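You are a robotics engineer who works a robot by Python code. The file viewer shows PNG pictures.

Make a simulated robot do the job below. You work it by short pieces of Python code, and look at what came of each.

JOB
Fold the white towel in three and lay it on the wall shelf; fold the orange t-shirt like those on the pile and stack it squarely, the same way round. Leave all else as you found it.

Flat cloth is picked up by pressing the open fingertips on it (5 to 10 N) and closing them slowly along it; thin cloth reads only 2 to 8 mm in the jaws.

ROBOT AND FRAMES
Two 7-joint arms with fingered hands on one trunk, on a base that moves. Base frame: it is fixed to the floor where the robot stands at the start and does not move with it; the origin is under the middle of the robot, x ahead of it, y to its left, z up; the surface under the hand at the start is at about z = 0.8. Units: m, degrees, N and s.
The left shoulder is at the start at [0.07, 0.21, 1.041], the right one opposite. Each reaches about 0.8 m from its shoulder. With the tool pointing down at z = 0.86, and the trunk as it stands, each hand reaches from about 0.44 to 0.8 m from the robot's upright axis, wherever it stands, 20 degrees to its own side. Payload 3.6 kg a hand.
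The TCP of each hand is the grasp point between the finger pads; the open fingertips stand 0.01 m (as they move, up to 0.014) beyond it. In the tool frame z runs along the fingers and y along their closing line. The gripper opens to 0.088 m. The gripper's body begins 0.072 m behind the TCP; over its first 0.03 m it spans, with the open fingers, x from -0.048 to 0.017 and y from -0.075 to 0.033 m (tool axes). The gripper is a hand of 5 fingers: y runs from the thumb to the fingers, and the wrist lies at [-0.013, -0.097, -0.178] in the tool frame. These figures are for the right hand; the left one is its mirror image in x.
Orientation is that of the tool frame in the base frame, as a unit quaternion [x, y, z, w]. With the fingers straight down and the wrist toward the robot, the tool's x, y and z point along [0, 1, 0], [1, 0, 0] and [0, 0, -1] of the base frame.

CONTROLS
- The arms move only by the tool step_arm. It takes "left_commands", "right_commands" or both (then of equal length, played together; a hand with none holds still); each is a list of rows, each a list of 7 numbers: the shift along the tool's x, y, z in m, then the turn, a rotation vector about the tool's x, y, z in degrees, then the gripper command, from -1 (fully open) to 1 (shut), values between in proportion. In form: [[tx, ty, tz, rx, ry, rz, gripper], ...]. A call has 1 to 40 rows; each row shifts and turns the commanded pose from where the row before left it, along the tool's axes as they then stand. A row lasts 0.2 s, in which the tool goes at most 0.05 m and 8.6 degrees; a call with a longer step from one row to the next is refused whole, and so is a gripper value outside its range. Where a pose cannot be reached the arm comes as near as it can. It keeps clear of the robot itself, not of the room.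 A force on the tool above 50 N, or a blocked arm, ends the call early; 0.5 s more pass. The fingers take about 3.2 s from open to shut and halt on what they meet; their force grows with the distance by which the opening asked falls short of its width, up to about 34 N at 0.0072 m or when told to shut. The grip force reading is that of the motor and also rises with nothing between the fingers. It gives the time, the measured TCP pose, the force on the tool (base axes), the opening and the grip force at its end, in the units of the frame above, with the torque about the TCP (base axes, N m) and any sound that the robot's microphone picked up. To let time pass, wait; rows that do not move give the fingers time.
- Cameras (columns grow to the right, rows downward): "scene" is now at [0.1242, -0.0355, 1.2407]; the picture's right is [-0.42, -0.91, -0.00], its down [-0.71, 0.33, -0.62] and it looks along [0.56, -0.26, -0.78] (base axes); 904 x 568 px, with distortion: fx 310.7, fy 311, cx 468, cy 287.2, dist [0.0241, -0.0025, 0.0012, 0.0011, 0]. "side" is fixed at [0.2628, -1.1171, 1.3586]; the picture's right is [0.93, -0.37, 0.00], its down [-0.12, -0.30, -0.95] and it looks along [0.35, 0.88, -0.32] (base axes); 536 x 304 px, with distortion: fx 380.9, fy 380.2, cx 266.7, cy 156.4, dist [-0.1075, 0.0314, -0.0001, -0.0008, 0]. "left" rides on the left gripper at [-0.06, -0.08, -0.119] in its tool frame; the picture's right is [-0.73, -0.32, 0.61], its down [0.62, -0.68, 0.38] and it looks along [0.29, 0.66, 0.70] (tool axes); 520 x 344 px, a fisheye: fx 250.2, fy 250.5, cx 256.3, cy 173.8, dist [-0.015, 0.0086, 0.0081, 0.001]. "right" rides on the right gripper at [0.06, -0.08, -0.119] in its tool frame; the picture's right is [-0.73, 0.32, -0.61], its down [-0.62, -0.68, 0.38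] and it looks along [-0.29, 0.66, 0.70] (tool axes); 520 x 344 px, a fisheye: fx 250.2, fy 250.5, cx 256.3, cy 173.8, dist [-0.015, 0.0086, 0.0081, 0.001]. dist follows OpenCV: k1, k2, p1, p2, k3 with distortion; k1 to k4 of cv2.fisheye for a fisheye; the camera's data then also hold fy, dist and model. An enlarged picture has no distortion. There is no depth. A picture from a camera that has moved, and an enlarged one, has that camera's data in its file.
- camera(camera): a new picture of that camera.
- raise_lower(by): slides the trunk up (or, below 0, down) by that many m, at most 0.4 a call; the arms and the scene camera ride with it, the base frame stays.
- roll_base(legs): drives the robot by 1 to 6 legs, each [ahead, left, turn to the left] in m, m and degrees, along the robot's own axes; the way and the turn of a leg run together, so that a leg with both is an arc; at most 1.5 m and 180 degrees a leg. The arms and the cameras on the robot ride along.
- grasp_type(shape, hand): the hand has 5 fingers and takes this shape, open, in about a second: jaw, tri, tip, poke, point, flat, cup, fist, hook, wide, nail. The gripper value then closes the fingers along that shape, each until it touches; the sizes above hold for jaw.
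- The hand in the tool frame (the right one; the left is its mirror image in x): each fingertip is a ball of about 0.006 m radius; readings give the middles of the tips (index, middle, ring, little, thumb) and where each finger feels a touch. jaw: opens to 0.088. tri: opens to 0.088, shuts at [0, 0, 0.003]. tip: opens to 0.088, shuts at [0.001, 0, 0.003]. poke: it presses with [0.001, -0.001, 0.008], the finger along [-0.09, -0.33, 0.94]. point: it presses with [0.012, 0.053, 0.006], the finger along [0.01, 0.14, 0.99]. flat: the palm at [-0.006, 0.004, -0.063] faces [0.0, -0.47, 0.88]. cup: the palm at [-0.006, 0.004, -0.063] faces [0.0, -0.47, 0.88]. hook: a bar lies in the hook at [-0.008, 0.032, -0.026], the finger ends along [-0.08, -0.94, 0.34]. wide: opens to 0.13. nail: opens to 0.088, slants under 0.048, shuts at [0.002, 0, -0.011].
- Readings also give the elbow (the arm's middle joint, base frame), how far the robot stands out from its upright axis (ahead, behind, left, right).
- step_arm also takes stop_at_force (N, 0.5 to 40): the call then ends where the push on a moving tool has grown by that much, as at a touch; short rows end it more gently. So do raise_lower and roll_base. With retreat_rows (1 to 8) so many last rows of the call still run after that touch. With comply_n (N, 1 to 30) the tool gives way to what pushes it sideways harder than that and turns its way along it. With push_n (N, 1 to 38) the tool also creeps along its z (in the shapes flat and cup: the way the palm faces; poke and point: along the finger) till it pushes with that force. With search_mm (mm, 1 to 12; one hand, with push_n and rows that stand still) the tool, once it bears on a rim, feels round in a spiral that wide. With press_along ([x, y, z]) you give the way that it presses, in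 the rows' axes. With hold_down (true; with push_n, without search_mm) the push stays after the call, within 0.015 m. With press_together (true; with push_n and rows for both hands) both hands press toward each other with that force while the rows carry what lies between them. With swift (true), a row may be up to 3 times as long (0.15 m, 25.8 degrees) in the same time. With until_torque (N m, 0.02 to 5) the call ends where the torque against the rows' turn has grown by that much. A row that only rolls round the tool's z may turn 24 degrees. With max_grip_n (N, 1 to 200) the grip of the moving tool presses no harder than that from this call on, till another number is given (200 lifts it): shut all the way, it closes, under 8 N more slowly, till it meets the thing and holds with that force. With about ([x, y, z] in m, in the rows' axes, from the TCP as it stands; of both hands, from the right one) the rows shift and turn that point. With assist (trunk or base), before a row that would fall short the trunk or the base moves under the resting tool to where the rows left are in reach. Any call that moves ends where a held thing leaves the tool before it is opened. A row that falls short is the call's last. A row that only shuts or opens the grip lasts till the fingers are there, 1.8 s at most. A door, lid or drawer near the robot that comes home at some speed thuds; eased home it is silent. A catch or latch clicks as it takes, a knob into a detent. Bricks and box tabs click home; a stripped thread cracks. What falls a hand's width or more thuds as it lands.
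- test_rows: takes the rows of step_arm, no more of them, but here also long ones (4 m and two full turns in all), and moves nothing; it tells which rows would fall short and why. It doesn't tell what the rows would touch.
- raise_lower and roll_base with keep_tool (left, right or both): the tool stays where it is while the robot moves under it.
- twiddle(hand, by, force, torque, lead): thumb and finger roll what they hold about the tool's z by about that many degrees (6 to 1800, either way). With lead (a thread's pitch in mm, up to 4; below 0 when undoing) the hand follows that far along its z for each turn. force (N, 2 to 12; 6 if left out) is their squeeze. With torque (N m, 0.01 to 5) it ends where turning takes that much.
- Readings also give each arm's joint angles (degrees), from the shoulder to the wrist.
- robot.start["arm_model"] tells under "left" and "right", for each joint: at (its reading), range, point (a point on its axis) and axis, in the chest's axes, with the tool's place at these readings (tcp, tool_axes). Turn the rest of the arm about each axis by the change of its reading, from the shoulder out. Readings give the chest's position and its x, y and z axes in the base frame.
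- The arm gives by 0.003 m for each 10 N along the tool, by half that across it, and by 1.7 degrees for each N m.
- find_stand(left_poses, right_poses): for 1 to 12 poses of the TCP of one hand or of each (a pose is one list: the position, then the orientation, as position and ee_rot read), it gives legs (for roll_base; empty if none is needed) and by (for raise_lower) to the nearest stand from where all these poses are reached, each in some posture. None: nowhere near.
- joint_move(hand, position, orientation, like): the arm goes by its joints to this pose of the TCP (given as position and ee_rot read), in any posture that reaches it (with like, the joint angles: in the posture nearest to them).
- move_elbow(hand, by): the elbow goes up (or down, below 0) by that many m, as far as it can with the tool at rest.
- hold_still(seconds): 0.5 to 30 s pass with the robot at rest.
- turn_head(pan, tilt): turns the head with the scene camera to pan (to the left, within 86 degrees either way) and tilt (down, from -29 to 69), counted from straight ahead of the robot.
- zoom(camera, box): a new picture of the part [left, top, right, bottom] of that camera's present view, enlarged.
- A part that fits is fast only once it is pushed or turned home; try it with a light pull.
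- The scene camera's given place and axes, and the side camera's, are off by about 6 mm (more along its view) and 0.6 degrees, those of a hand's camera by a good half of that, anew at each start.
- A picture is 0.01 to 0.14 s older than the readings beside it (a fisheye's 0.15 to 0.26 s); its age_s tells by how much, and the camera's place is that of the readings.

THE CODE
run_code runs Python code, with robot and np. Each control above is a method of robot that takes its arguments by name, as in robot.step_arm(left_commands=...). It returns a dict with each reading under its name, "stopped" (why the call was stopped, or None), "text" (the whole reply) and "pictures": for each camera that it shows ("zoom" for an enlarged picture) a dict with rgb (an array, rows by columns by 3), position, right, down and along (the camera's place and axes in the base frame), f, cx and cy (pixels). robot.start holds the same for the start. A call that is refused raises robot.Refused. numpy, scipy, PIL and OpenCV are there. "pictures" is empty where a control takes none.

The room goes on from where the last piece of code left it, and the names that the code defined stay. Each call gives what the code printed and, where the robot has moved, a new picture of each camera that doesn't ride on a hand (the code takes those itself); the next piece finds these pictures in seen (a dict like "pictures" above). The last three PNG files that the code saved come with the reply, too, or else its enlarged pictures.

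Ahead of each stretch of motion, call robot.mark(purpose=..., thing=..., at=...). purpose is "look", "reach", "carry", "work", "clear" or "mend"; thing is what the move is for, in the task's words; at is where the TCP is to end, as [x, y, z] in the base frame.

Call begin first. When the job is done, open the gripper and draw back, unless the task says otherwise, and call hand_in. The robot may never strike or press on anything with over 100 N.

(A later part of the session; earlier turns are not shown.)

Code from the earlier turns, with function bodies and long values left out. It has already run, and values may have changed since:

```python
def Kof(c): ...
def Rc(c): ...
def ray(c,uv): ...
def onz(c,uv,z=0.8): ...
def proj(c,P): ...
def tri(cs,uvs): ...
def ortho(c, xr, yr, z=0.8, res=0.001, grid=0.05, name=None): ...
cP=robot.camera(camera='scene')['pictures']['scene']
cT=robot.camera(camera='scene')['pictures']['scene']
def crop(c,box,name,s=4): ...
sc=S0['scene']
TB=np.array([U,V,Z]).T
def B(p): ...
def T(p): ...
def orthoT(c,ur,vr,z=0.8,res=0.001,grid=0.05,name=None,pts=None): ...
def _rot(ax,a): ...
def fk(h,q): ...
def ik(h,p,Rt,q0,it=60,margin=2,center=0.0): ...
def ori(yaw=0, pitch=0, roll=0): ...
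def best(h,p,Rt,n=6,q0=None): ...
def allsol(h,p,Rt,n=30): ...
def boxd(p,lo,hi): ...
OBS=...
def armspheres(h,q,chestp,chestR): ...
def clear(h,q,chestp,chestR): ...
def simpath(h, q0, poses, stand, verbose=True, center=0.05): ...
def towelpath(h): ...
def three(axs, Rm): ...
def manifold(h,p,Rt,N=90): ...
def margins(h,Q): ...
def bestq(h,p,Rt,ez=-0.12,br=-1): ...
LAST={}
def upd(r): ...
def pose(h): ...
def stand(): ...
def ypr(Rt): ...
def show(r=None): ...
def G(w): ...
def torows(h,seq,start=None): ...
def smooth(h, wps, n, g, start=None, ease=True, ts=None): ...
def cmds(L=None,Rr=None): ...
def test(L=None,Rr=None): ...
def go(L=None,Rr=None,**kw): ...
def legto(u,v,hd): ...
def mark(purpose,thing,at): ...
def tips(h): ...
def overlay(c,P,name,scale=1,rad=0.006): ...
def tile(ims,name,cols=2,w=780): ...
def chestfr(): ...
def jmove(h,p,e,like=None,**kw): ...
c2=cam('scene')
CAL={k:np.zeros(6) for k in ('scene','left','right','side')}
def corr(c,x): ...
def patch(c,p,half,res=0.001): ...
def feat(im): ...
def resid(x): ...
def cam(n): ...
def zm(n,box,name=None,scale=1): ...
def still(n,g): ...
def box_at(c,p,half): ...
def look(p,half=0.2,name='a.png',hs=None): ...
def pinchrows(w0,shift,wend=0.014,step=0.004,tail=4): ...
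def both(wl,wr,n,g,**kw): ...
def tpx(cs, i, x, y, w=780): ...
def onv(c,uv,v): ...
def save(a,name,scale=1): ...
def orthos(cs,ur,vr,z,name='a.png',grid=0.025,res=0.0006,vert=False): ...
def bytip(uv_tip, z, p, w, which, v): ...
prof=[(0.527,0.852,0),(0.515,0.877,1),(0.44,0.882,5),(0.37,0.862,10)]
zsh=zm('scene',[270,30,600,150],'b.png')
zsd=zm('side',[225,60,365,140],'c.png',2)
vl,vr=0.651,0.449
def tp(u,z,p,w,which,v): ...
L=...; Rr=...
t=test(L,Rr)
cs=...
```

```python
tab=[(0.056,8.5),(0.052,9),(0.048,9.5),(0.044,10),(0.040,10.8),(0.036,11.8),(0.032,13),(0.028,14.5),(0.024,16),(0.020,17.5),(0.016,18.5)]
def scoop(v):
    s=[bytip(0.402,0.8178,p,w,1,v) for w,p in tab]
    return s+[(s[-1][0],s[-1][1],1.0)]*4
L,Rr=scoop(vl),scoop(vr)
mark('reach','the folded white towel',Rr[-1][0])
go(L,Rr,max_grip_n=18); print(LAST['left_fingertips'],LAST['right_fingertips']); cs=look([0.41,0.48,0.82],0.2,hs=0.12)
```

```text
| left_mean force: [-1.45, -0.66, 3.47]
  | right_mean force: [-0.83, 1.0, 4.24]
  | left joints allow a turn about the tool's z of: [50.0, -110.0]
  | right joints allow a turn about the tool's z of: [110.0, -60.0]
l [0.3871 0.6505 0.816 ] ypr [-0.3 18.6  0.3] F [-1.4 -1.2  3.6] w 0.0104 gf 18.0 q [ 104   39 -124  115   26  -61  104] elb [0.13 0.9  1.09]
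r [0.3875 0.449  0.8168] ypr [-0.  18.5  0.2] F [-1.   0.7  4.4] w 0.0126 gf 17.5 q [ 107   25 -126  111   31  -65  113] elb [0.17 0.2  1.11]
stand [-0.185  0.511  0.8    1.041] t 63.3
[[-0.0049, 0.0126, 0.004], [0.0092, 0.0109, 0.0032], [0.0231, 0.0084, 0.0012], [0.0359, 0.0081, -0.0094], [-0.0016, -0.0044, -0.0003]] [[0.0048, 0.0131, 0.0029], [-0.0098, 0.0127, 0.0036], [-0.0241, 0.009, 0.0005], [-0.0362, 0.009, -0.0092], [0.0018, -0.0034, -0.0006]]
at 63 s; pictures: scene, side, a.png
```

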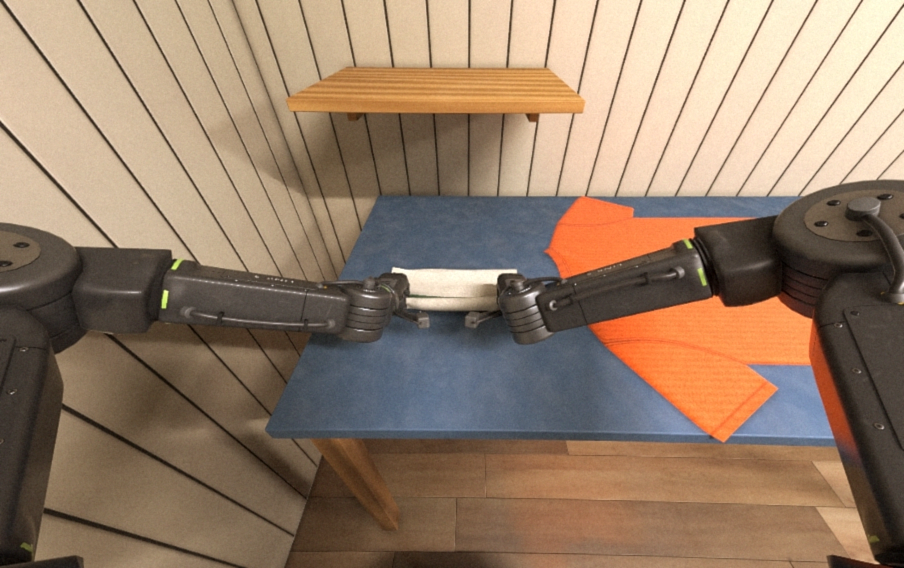

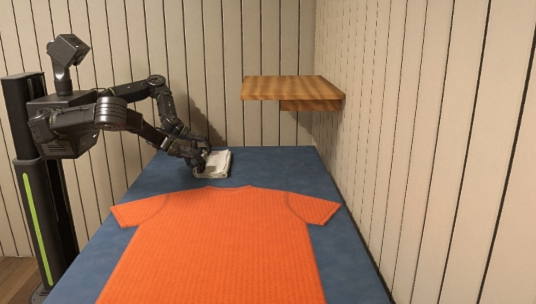

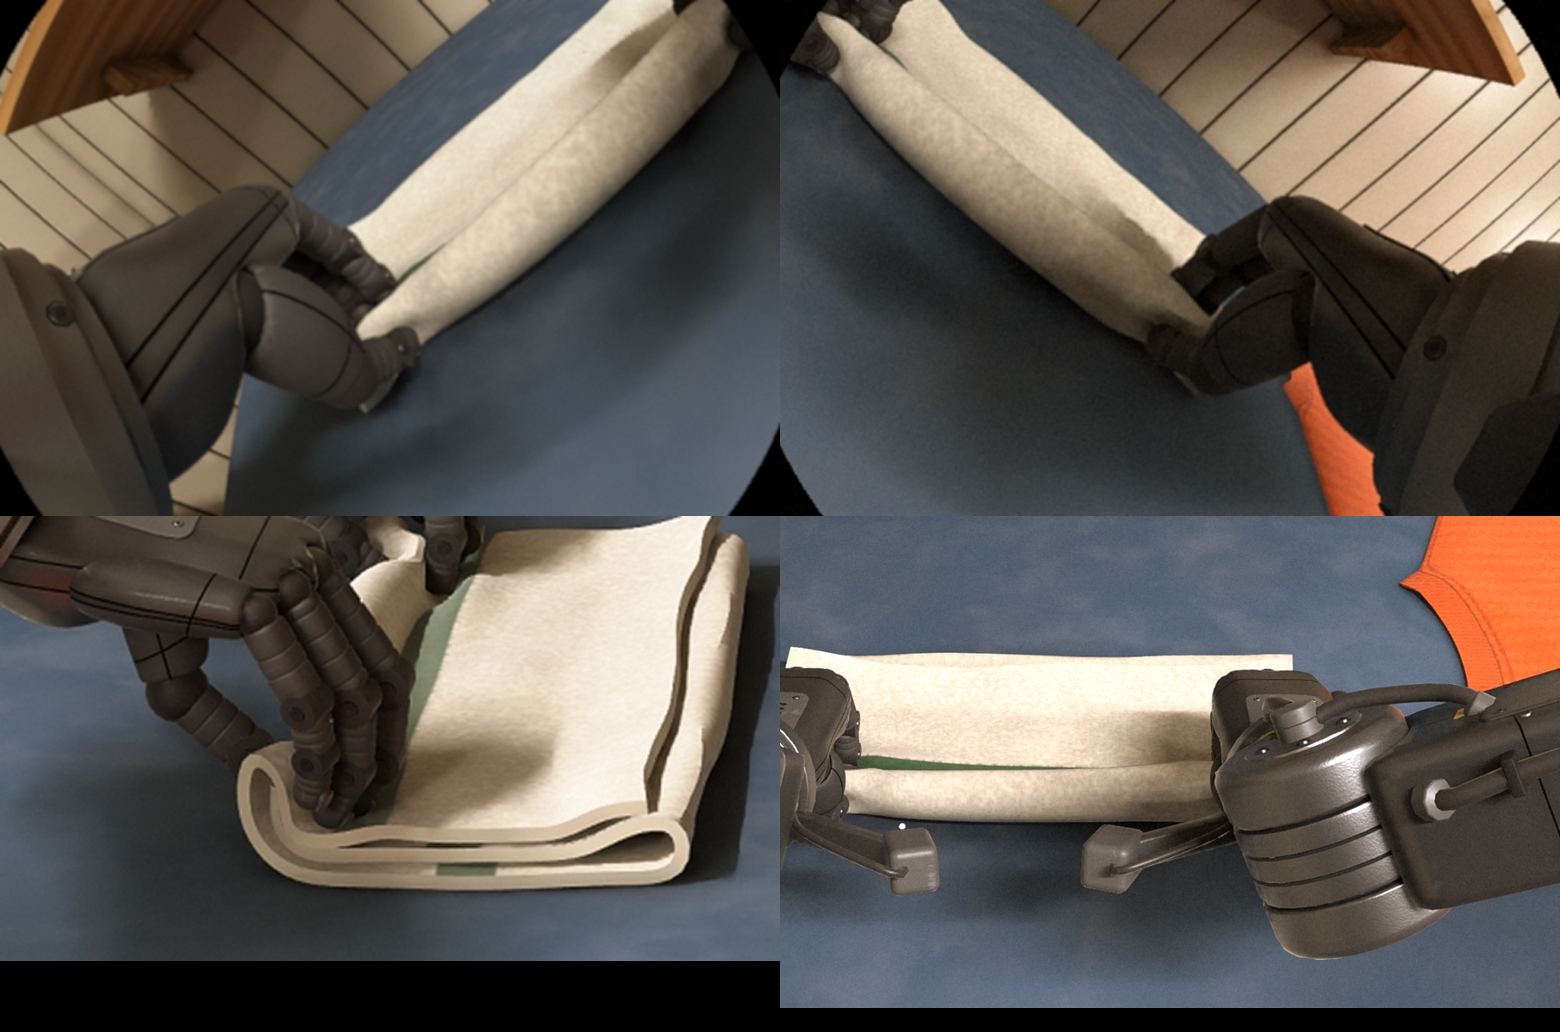

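```python
for zz in (0.15,0.3):
    print(zz,onz(corr(sc,CAL['scene']),[(378,552),(392,528),(410,518),(445,513)],zz),onz(corr(cT,CAL['scene']),[(285,549),(310,556),(328,566)],zz))
print('column',onv(cam('side'),[(44,160),(55,230),(20,160)],0.511), LAST['stands out'],LAST['trunk travel left (down, up)'])
mark('carry','the folded white towel',[0.672,0.44,1.156])
prof=[(0.392,0.848,19),(0.412,0.895,20),(0.432,0.945,22)]
L,Rr=both([([u,vl,z],(0,p,0)) for u,z,p in prof],[([u,vr,z],(0,p,0)) for u,z,p in prof],14,1.0)
t=test(L,Rr)
if 'every row is in reach' in t['text']:
    go(L,Rr); cs=look([0.43,0.50,0.88],0.22,hs=0.2)
```

```text
0.15 [[0.1921 0.1981 0.15  ]
 [0.2245 0.1504 0.15  ]
 [0.2242 0.0983 0.15  ]
 [0.1928 0.0043 0.15  ]] [[0.1306 0.6441 0.15  ]
 [0.1555 0.5693 0.15  ]
 [0.1661 0.5082 0.15  ]]
0.3 [[ 0.1826  0.1665  0.3   ]
 [ 0.2106  0.1253  0.3   ]
 [ 0.2103  0.0802  0.3   ]
 [ 0.1832 -0.0009  0.3   ]] [[0.1302 0.5639 0.3   ]
 [0.1518 0.499  0.3   ]
 [0.1611 0.4461 0.3   ]]
column [[-0.271   0.511   0.8451]
 [-0.2887  0.511   0.5114]
 [-0.3777  0.511   0.8462]] [0.61, 0.27, 0.46, 0.39] [-0.576, 0.364]
TEST: every row is in reach
left fingertips at the last pose, as now bent (base frame): [[0.643, 0.451, 0.945], [0.647, 0.465, 0.945], [0.648, 0.48, 0.946], [0.648, 0.493, 0.956], [0.628, 0.46, 0.942]]
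right fingertips at the last pose, as now bent (base frame): [[0.576, 0.27, 0.945], [0.571, 0.257, 0.945], [0.562, 0.245, 0.945], [0.554, 0.235, 0.955], [0.56, 0.273, 0.943]]
  | left joints allow a turn about the tool's z of: [40.0, -100.0]
  | right joints allow a turn about the tool's z of: [90.0, -50.0]
l [0.4333 0.652  0.9439] ypr [ 0.2 21.9 -0.1] F [ 0.1  0.1 -1.3] w 0.0086 gf 17.5 q [ 118   38 -120  108   45  -57   90] elb [0.11 0.89 1.15]
r [0.4334 0.4484 0.9428] ypr [-0.1 21.9  0.1] F [ 0.1 -0.2 -1.4] w 0.01 gf 18.2 q [ 120   26 -121  105   47  -60   99] elb [0.14 0.19 1.17]
stand [-0.183  0.511  0.8    1.04 ] t 66.8
at 67 s; pictures: scene, side, a.png
```

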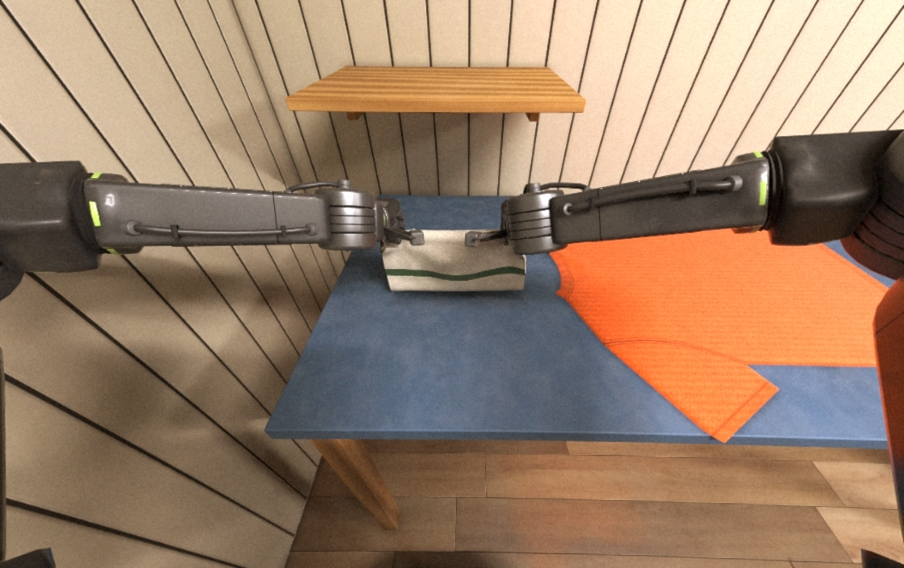

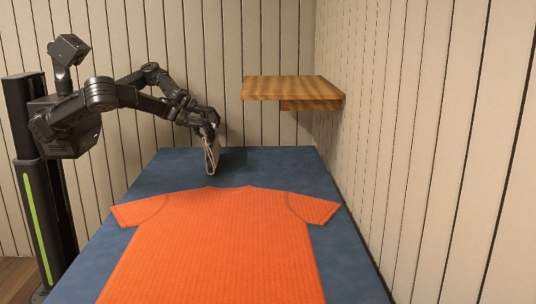

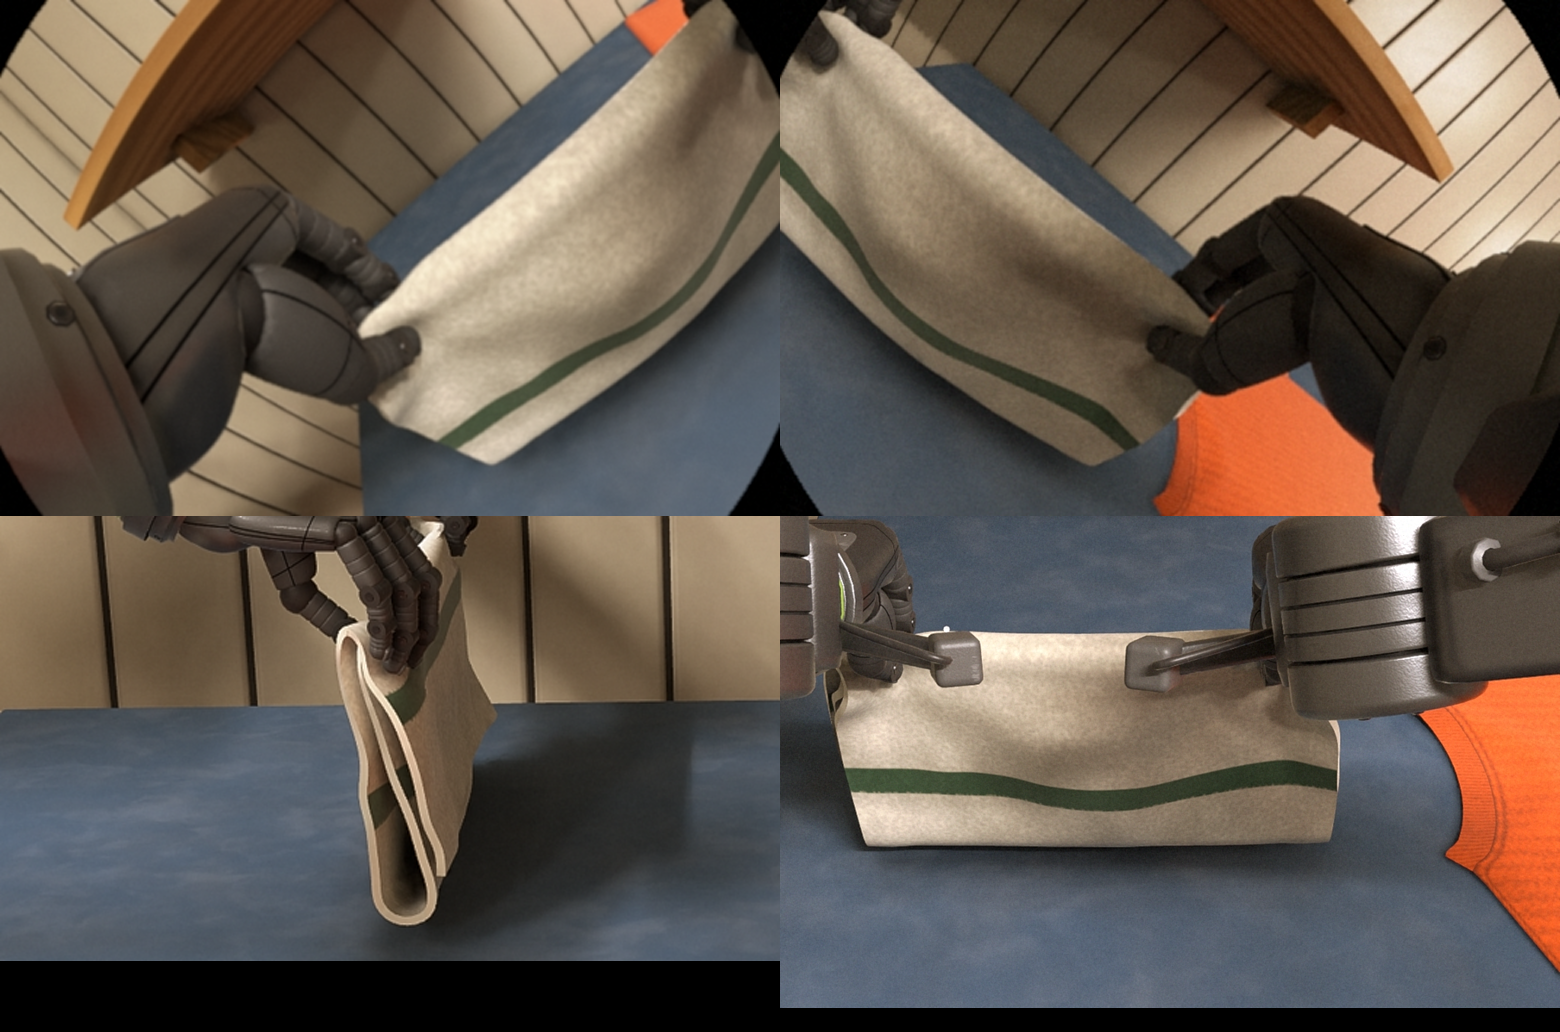

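```python
print('low end',onv(cs[2],[tpx(cs,2,405,922)],0.412))
mark('carry','the folded white towel',[0.672,0.46,1.156])
show(robot.raise_lower(by=0.355))
z=zm('side',box_at(cam('side'),[0.55,0.45,1.22],0.3),'a.png',2)
```

```text
low end [[0.4433 0.412  0.8143]]
l [0.4343 0.6522 1.2972] ypr [ 0.2 21.9 -0.1] F [-0.2  0.2 -1.7] w 0.0086 gf 17.7 q [ 118   38 -120  108   44  -56   91] elb [0.11 0.9  1.5 ]
r [0.4337 0.4492 1.2968] ypr [-0.2 22.   0. ] F [ 0.   0.  -1.8] w 0.01 gf 18.0 q [ 120   26 -121  105   47  -61   99] elb [0.14 0.19 1.52]
stand [-0.182  0.511  0.8    1.396] t 71.8
at 72 s; pictures: scene, side, a.png
```

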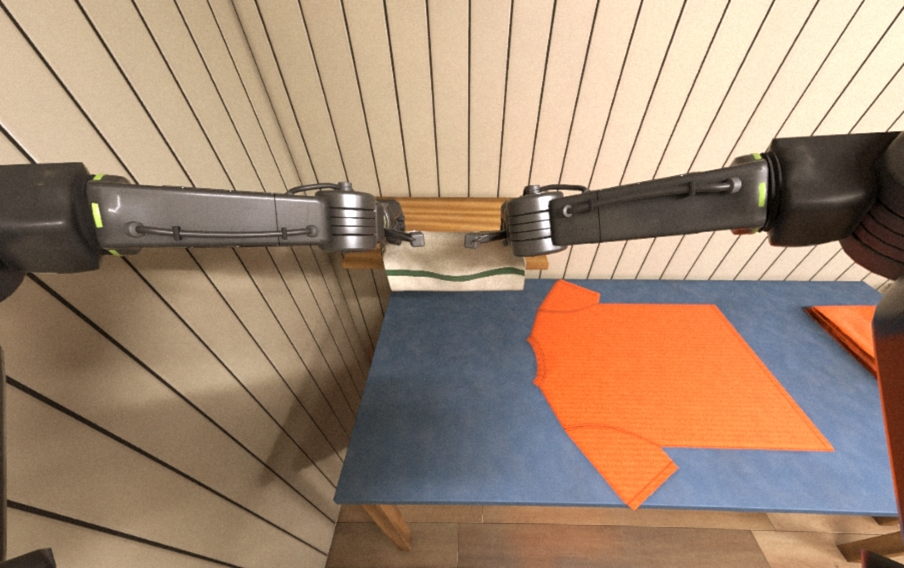

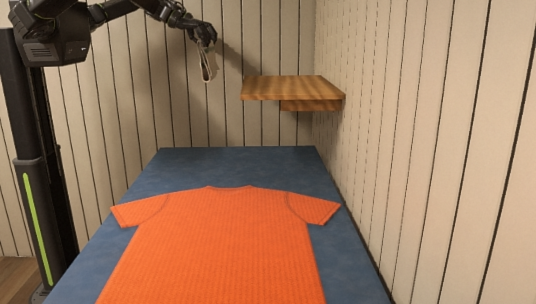

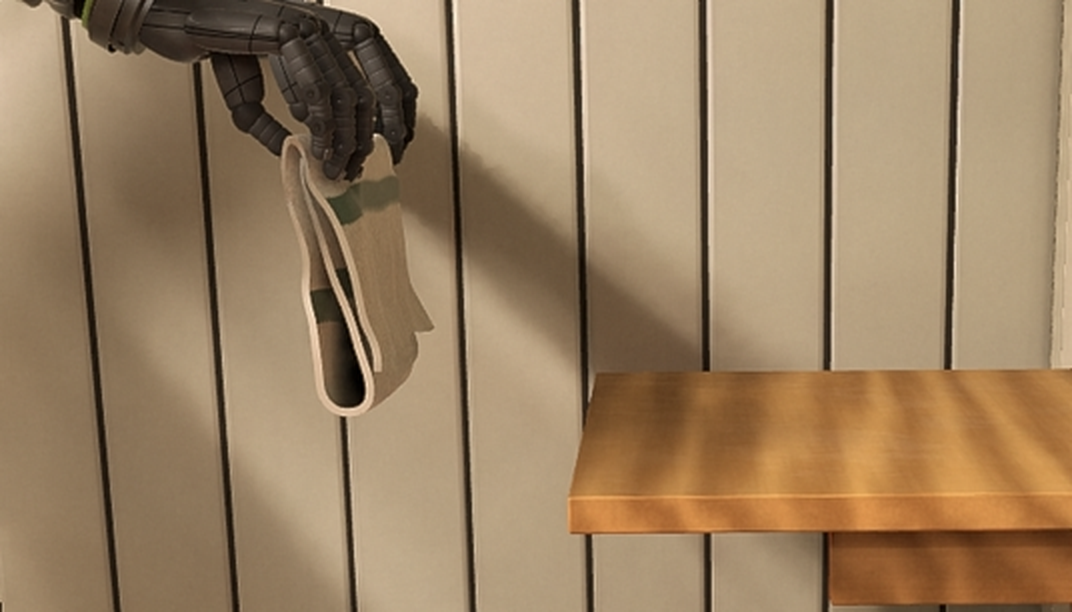

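```python
OBS['shelf']=([0.566,0.32,1.116],[0.93,0.842,1.139]); OBS['wallF']=([0.925,-3,0],[2,2,3])
show(robot.roll_base(legs=[legto(-0.012,0.478,0.8)]))
prof=[(0.70,1.295,24),(0.778,1.283,26),(0.772,1.262,26),(0.738,1.243,25),(0.700,1.208,24),(0.679,1.178,22),(0.672,1.158,21)]
ts=[0.16,0.36,0.47,0.61,0.77,0.89,1.0]
d=pose('left')[0][1]-pose('right')[0][1]; v0=pose('right')[0][1]
vs=[v0+0.015]+[0.447]*6
L,Rr=both([([u,v+d,z],(0,p,0)) for (u,z,p),v in zip(prof,vs)],[([u,v,z],(0,p,0)) for (u,z,p),v in zip(prof,vs)],36,1.0,ts=ts)
for h,s in (('left',L),('right',Rr)): simpath(h,LAST[h+'_joint angles'],[(x[0],x[1]) for x in s[5::5]],stand())
t=test(L,Rr)
```

```text
l [0.6079 0.6187 1.2994] ypr [ 0.4 22.  -0.1] F [-0.2 -0.2 -1.6] w 0.0086 gf 17.7 q [ 118   38 -120  108   44  -57   91] elb [0.28 0.86 1.5 ]
r [0.6079 0.4156 1.2985] ypr [ 0.  22.1  0.1] F [ 0.5 -0.5 -1.5] w 0.01 gf 18.1 q [ 120   26 -121  105   47  -61   99] elb [0.32 0.16 1.52]
stand [-0.008  0.476  0.8    1.396] t 74.6
l [0.6756 0.6294 1.2967] err 0.000 mg 26 [ 101.   37. -101.   91.   42.  -55.   73.] elb [0.31 0.85 1.44] {}
l [0.7482 0.6436 1.2908] err 0.000 mg 34 [ 92.  29. -91.  68.  42. -47.  59.] elb [0.34 0.81 1.41] {}
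l [0.7754 0.6501 1.2706] err 0.000 mg 33 [ 88.  24. -88.  57.  42. -41.  54.] elb [0.35 0.79 1.39] {}
l [0.7383 0.6501 1.2432] err 0.000 mg 34 [ 83.  31. -84.  71.  34. -47.  60.] elb [0.33 0.83 1.37] {}
l [0.6986 0.6501 1.2064] err 0.000 mg 29 [ 77.  36. -82.  83.  27. -52.  66.] elb [0.31 0.85 1.34] {}
l [0.677  0.6501 1.1735] err 0.000 mg 28 [ 73.  38. -82.  87.  25. -53.  68.] elb [0.3  0.86 1.32] {'shelf': 0.068}
l [0.672  0.6501 1.158 ] err 0.000 mg 28 [ 71.  38. -81.  87.  23. -53.  68.] elb [0.3  0.86 1.32] {'shelf': 0.053}
r [0.6756 0.4263 1.2965] err 0.000 mg 20 [ 103.   24. -105.   86.   42.  -61.   83.] elb [0.35 0.17 1.46] {}
r [0.7482 0.4405 1.2909] err 0.000 mg 28 [ 94.  13. -94.  61.  40. -53.  69.] elb [0.37 0.23 1.41] {}
r [0.7754 0.447  1.2706] err 0.000 mg 23 [ 90.   7. -91.  47.  38. -47.  64.] elb [0.37 0.27 1.39] {}
r [0.7383 0.447  1.2432] err 0.000 mg 26 [ 85.  14. -89.  63.  30. -55.  71.] elb [0.37 0.23 1.37] {}
r [0.6986 0.447  1.2064] err 0.000 mg 20 [ 81.  19. -88.  76.  24. -61.  76.] elb [0.36 0.2  1.35] {}
r [0.677  0.447  1.1735] err 0.000 mg 18 [ 77.  20. -88.  80.  22. -63.  78.] elb [0.36 0.19 1.33] {'shelf': 0.068}
r [0.672 0.447 1.158] err 0.000 mg 18 [ 75.  20. -88.  80.  21. -63.  79.] elb [0.35 0.19 1.32] {'shelf': 0.053}
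TEST: every row is in reach
left fingertips at the last pose, as now bent (base frame): [[0.867, 0.366, 1.158], [0.87, 0.381, 1.159], [0.868, 0.396, 1.159], [0.871, 0.408, 1.169], [0.852, 0.376, 1.156]]
right fingertips at the last pose, as now bent (base frame): [[0.8, 0.184, 1.158], [0.794, 0.172, 1.158], [0.784, 0.161, 1.159], [0.776, 0.151, 1.169], [0.783, 0.188, 1.156]]
at 75 s; pictures: scene, side
```

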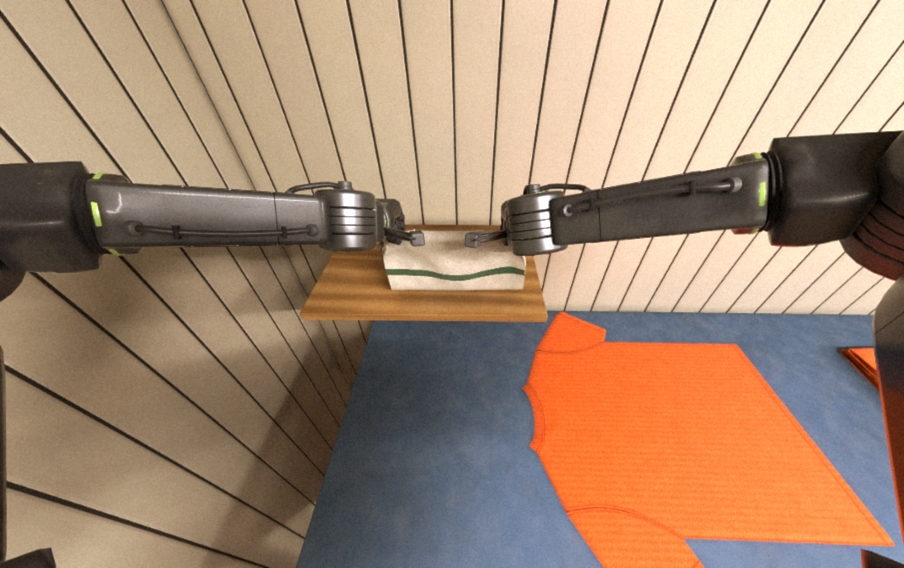

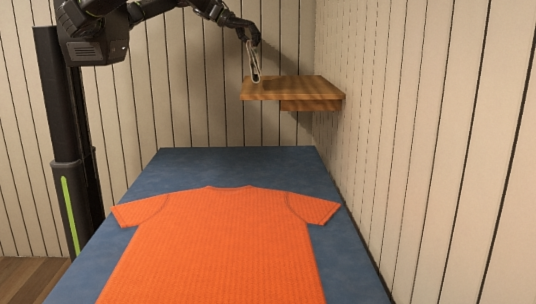

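```python
mark('carry','the folded white towel',[0.672,0.447,1.158])
go(L,Rr); cs=look([0.71,0.52,1.16],0.24,hs=0.2)
```

```text
| left joints allow a turn about the tool's z of: [110.0, -110.0]
  | right joints allow a turn about the tool's z of: [80.0, -50.0]
l [0.6722 0.6503 1.1594] ypr [-0.3 21.   0. ] F [ 0.2 -0.8  2.2] w 0.0084 gf 17.7 q [  96   35 -119   88   27  -43   94] elb [0.32 0.84 1.41]
r [0.6725 0.4474 1.1592] ypr [ 0.2 21.2 -0. ] F [1.3 1.2 2.2] w 0.0096 gf 18.1 q [  95   16 -118   81   32  -54  100] elb [0.37 0.21 1.41]
stand [-0.008  0.476  0.8    1.398] t 82.4
at 82 s; pictures: scene, side, a.png
```

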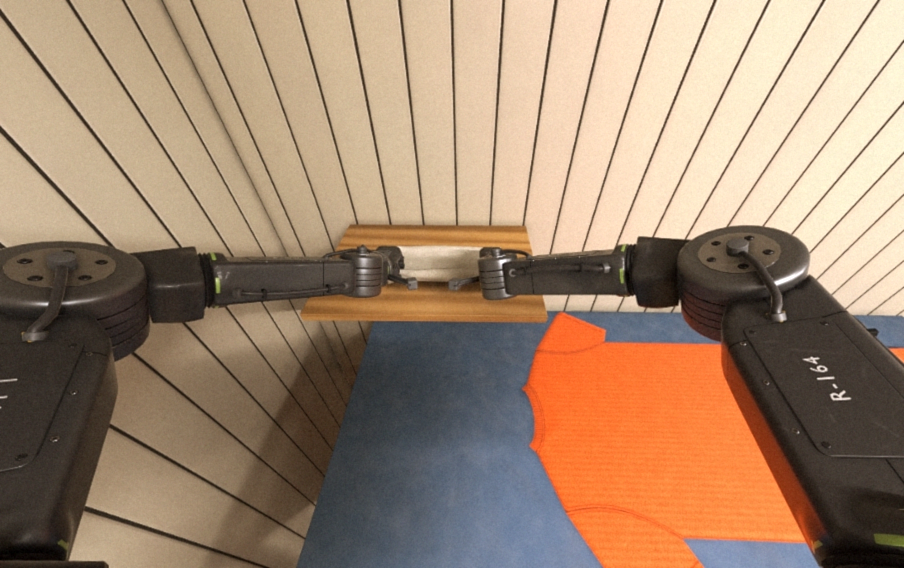

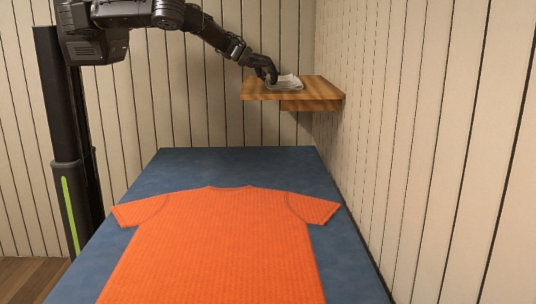

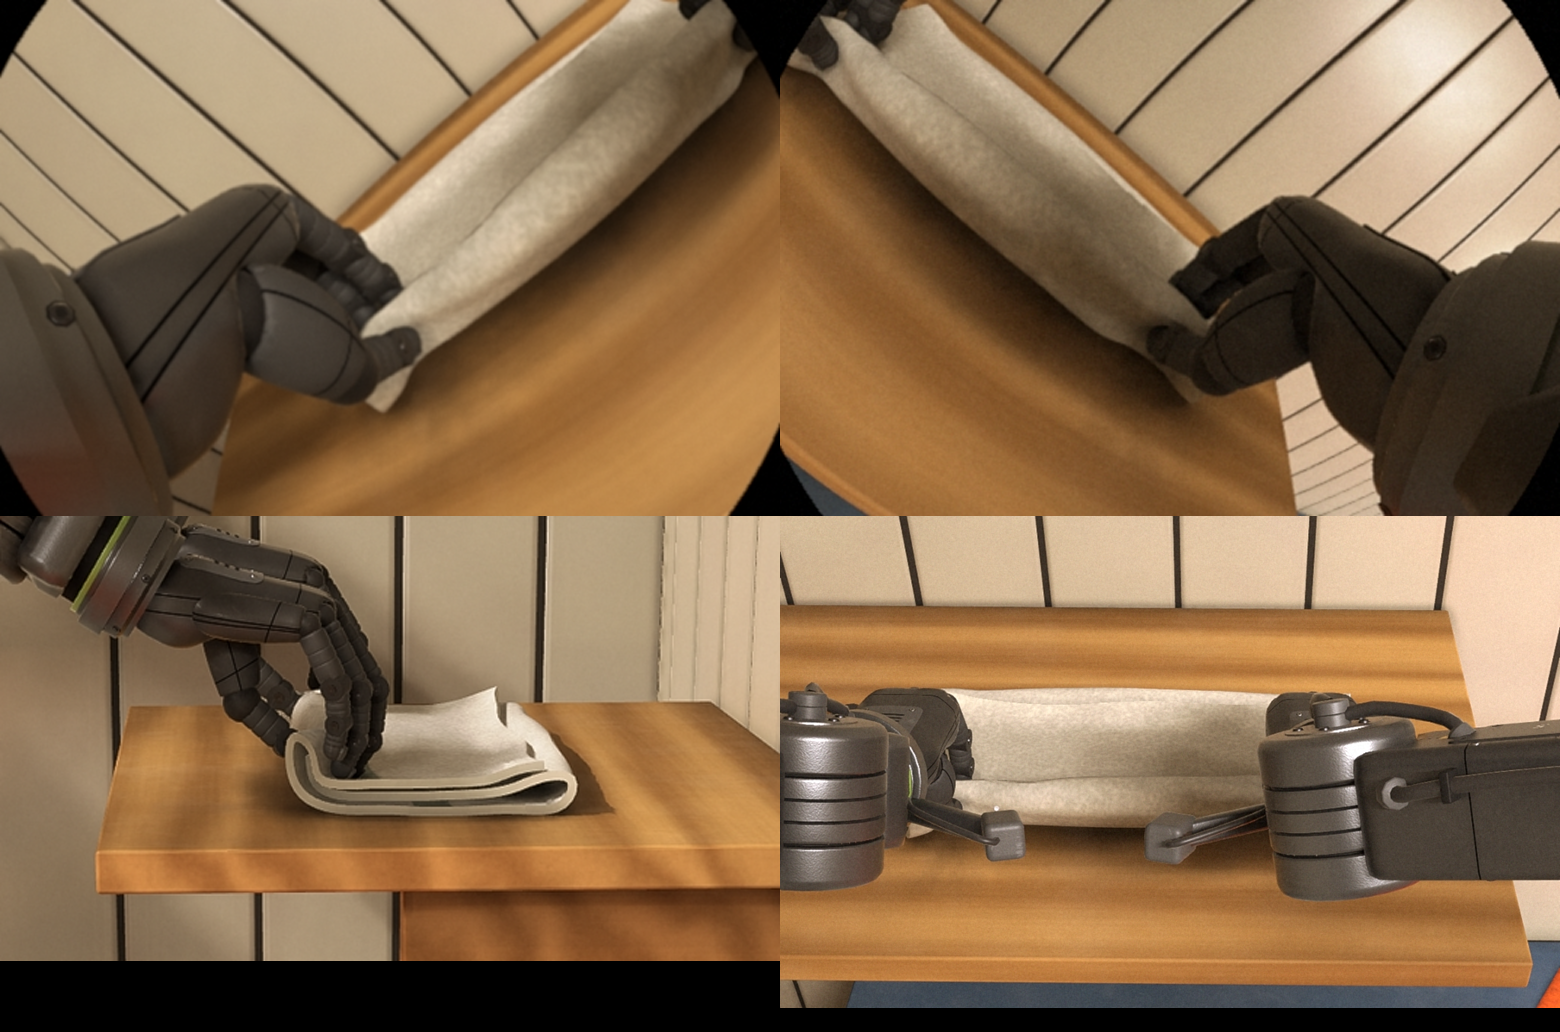

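```python
mark('clear','the folded white towel',[0.60,0.447,1.23])
tab=[(0.016,19.5,1.162),(0.021,18,1.1625),(0.026,16,1.163),(0.031,14.5,1.163),(0.036,13,1.163),(0.041,12,1.163),(0.046,11,1.163),(0.051,10,1.163),(0.056,9.5,1.164),(0.061,9,1.168),(0.066,9,1.176),(0.07,9,1.187)]
def rel(h,v):
    s=[bytip(0.685,z,p,w,1,v) for w,p,z in tab]
    return s+smooth(h,[([0.635,v,1.215],(0,7,0)),([0.56,v,1.235],(0,3,0))],8,G(0.07),start=s[-1][:2],ease=False)
L,Rr=rel('left',0.6503),rel('right',0.4474)
t=test(L,Rr)
if 'every row is in reach' in t['text']:
    go(L,Rr); cs=look([0.71,0.52,1.16],0.24,hs=0.2)
```

```text
TEST: every row is in reach
left fingertips at the last pose, as now bent (base frame): [[0.761, 0.405, 1.23], [0.764, 0.419, 1.231], [0.764, 0.434, 1.232], [0.769, 0.445, 1.243], [0.746, 0.414, 1.233]]
right fingertips at the last pose, as now bent (base frame): [[0.693, 0.224, 1.231], [0.689, 0.212, 1.23], [0.679, 0.201, 1.233], [0.674, 0.189, 1.244], [0.677, 0.227, 1.233]]
  | left joints allow a turn about the tool's z of: [110.0, -90.0]
  | right joints allow a turn about the tool's z of: [70.0, -120.0]
l [0.5598 0.6496 1.2329] ypr [ 0.3  2.8 -0.2] F [-0.4  0.3  0. ] w 0.0696 gf 0.1 q [ 118   42 -124  109   64  -54   77] elb [0.28 0.88 1.5 ]
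r [0.5596 0.4468 1.234 ] ypr [-0.2  2.8 -0.1] F [ 1.1 -0.  -0.4] w 0.0716 gf 0.1 q [ 110   24 -112  102   63  -67   88] elb [0.34 0.17 1.48]
stand [-0.007  0.476  0.8    1.396] t 87.7
at 88 s; pictures: scene, side, a.png
```

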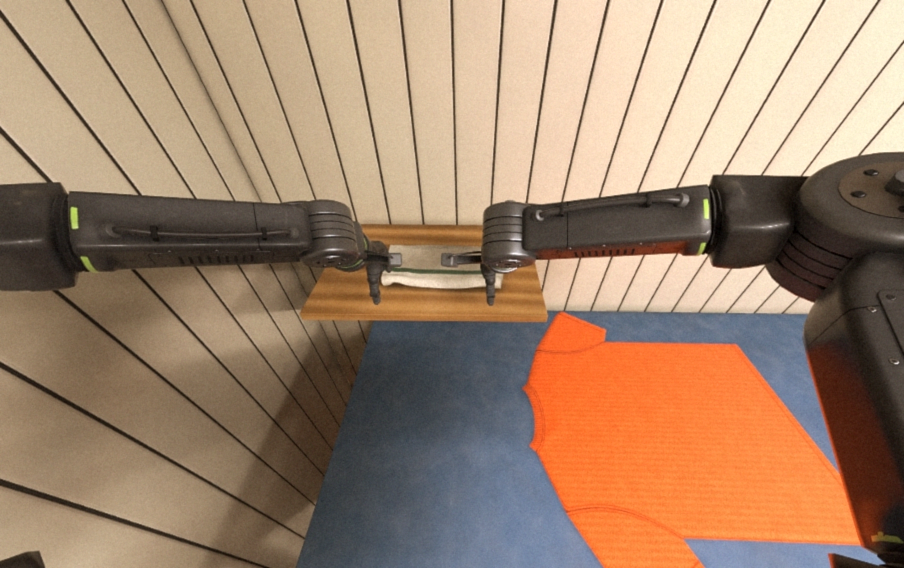

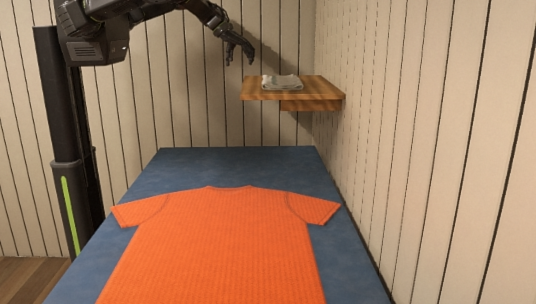

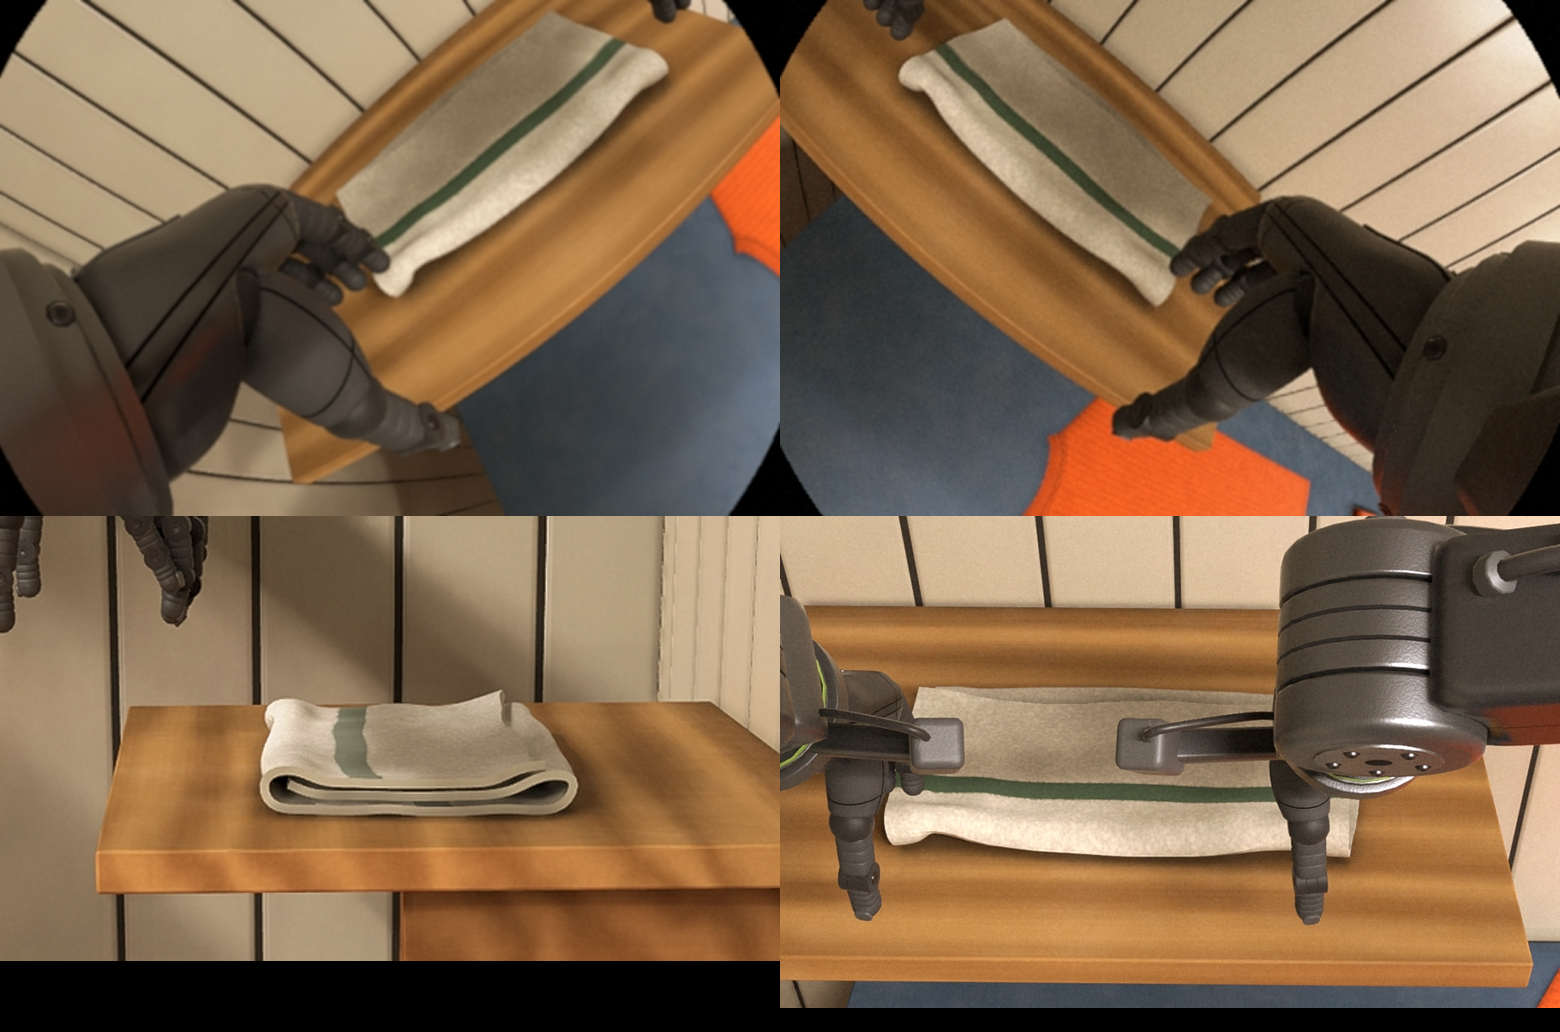

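```python
mark('reach','the orange t-shirt',[0.85,0.12,0.81])
show(robot.roll_base(legs=[legto(0.09,-0.14,0)]))
mark('look','the pile of folded t-shirts',pose('right')[0])
show(robot.turn_head(pan=-38,tilt=55))
c3=cam('scene')
zp=zm('scene',box_at(c3,[0.58,-0.80,0.83],0.42),'a.png')
```

```text
l [0.6705 0.0256 1.2331] ypr [-0.1  2.9 -0.3] F [ 0.  -0.3 -0.7] w 0.0696 gf 0.0 q [ 118   42 -124  109   64  -54   77] elb [0.39 0.26 1.5 ]
r [ 0.6687 -0.1773  1.2339] ypr [-0.7  2.8 -0.2] F [ 0.5 -0.9 -0.1] w 0.0716 gf 0.1 q [ 110   24 -112  102   63  -67   88] elb [ 0.45 -0.45  1.48]
stand [ 0.102 -0.143  0.4    1.396] t 91.6
l [0.6708 0.0236 1.2331] ypr [-0.2  2.8 -0.2] F [ 0.2  0.2 -0.6] w 0.0696 gf 0.0 q [ 118   42 -124  109   64  -54   77] elb [0.39 0.26 1.5 ]
r [ 0.6691 -0.1792  1.2336] ypr [-0.7  2.8 -0.1] F [ 0.7 -0.7 -0.6] w 0.0716 gf 0.1 q [ 110   24 -112  102   63  -67   88] elb [ 0.45 -0.45  1.48]
stand [ 0.103 -0.145  0.4    1.396] t 93.0
at 93 s; pictures: scene, side, a.png
```

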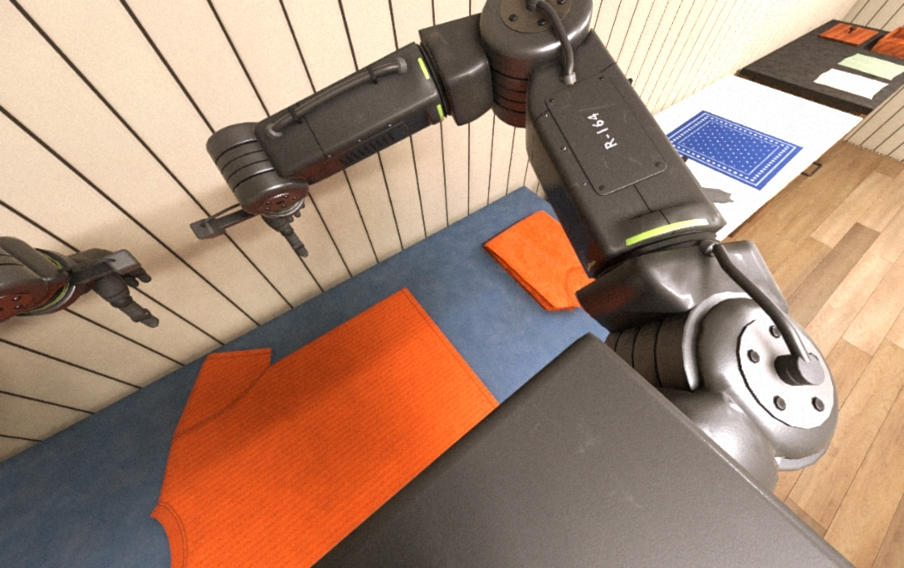

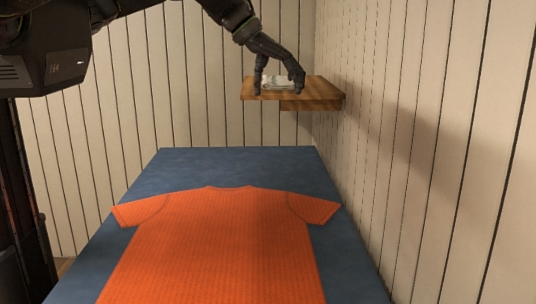

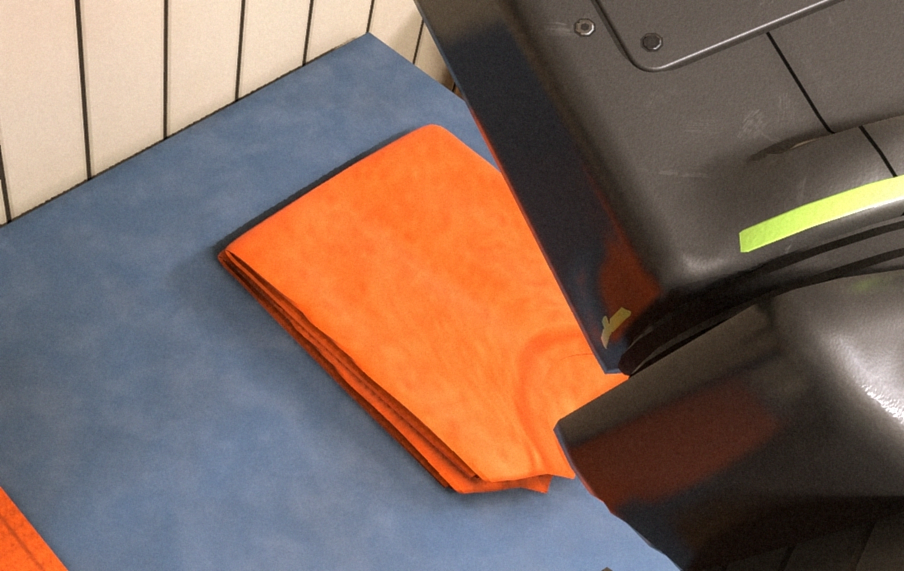

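```python
cl=cam('left')
zl=zm('left',box_at(cl,[0.58,-0.80,0.83],0.4))
z2=zm('scene',box_at(c3,[0.50,-0.72,0.83],0.22))
tile([cl['rgb'],zl['rgb']],'a.png')
save(z2['rgb'],'b.png',1.5)
orthos([zp,corr(cP,CAL['scene']),zl],(0.3,0.85),(-1.05,-0.55),0.825,'c.png',grid=0.05,res=0.0009)
```

```text
at 93 s; pictures: a.png, b.png, c.png
```

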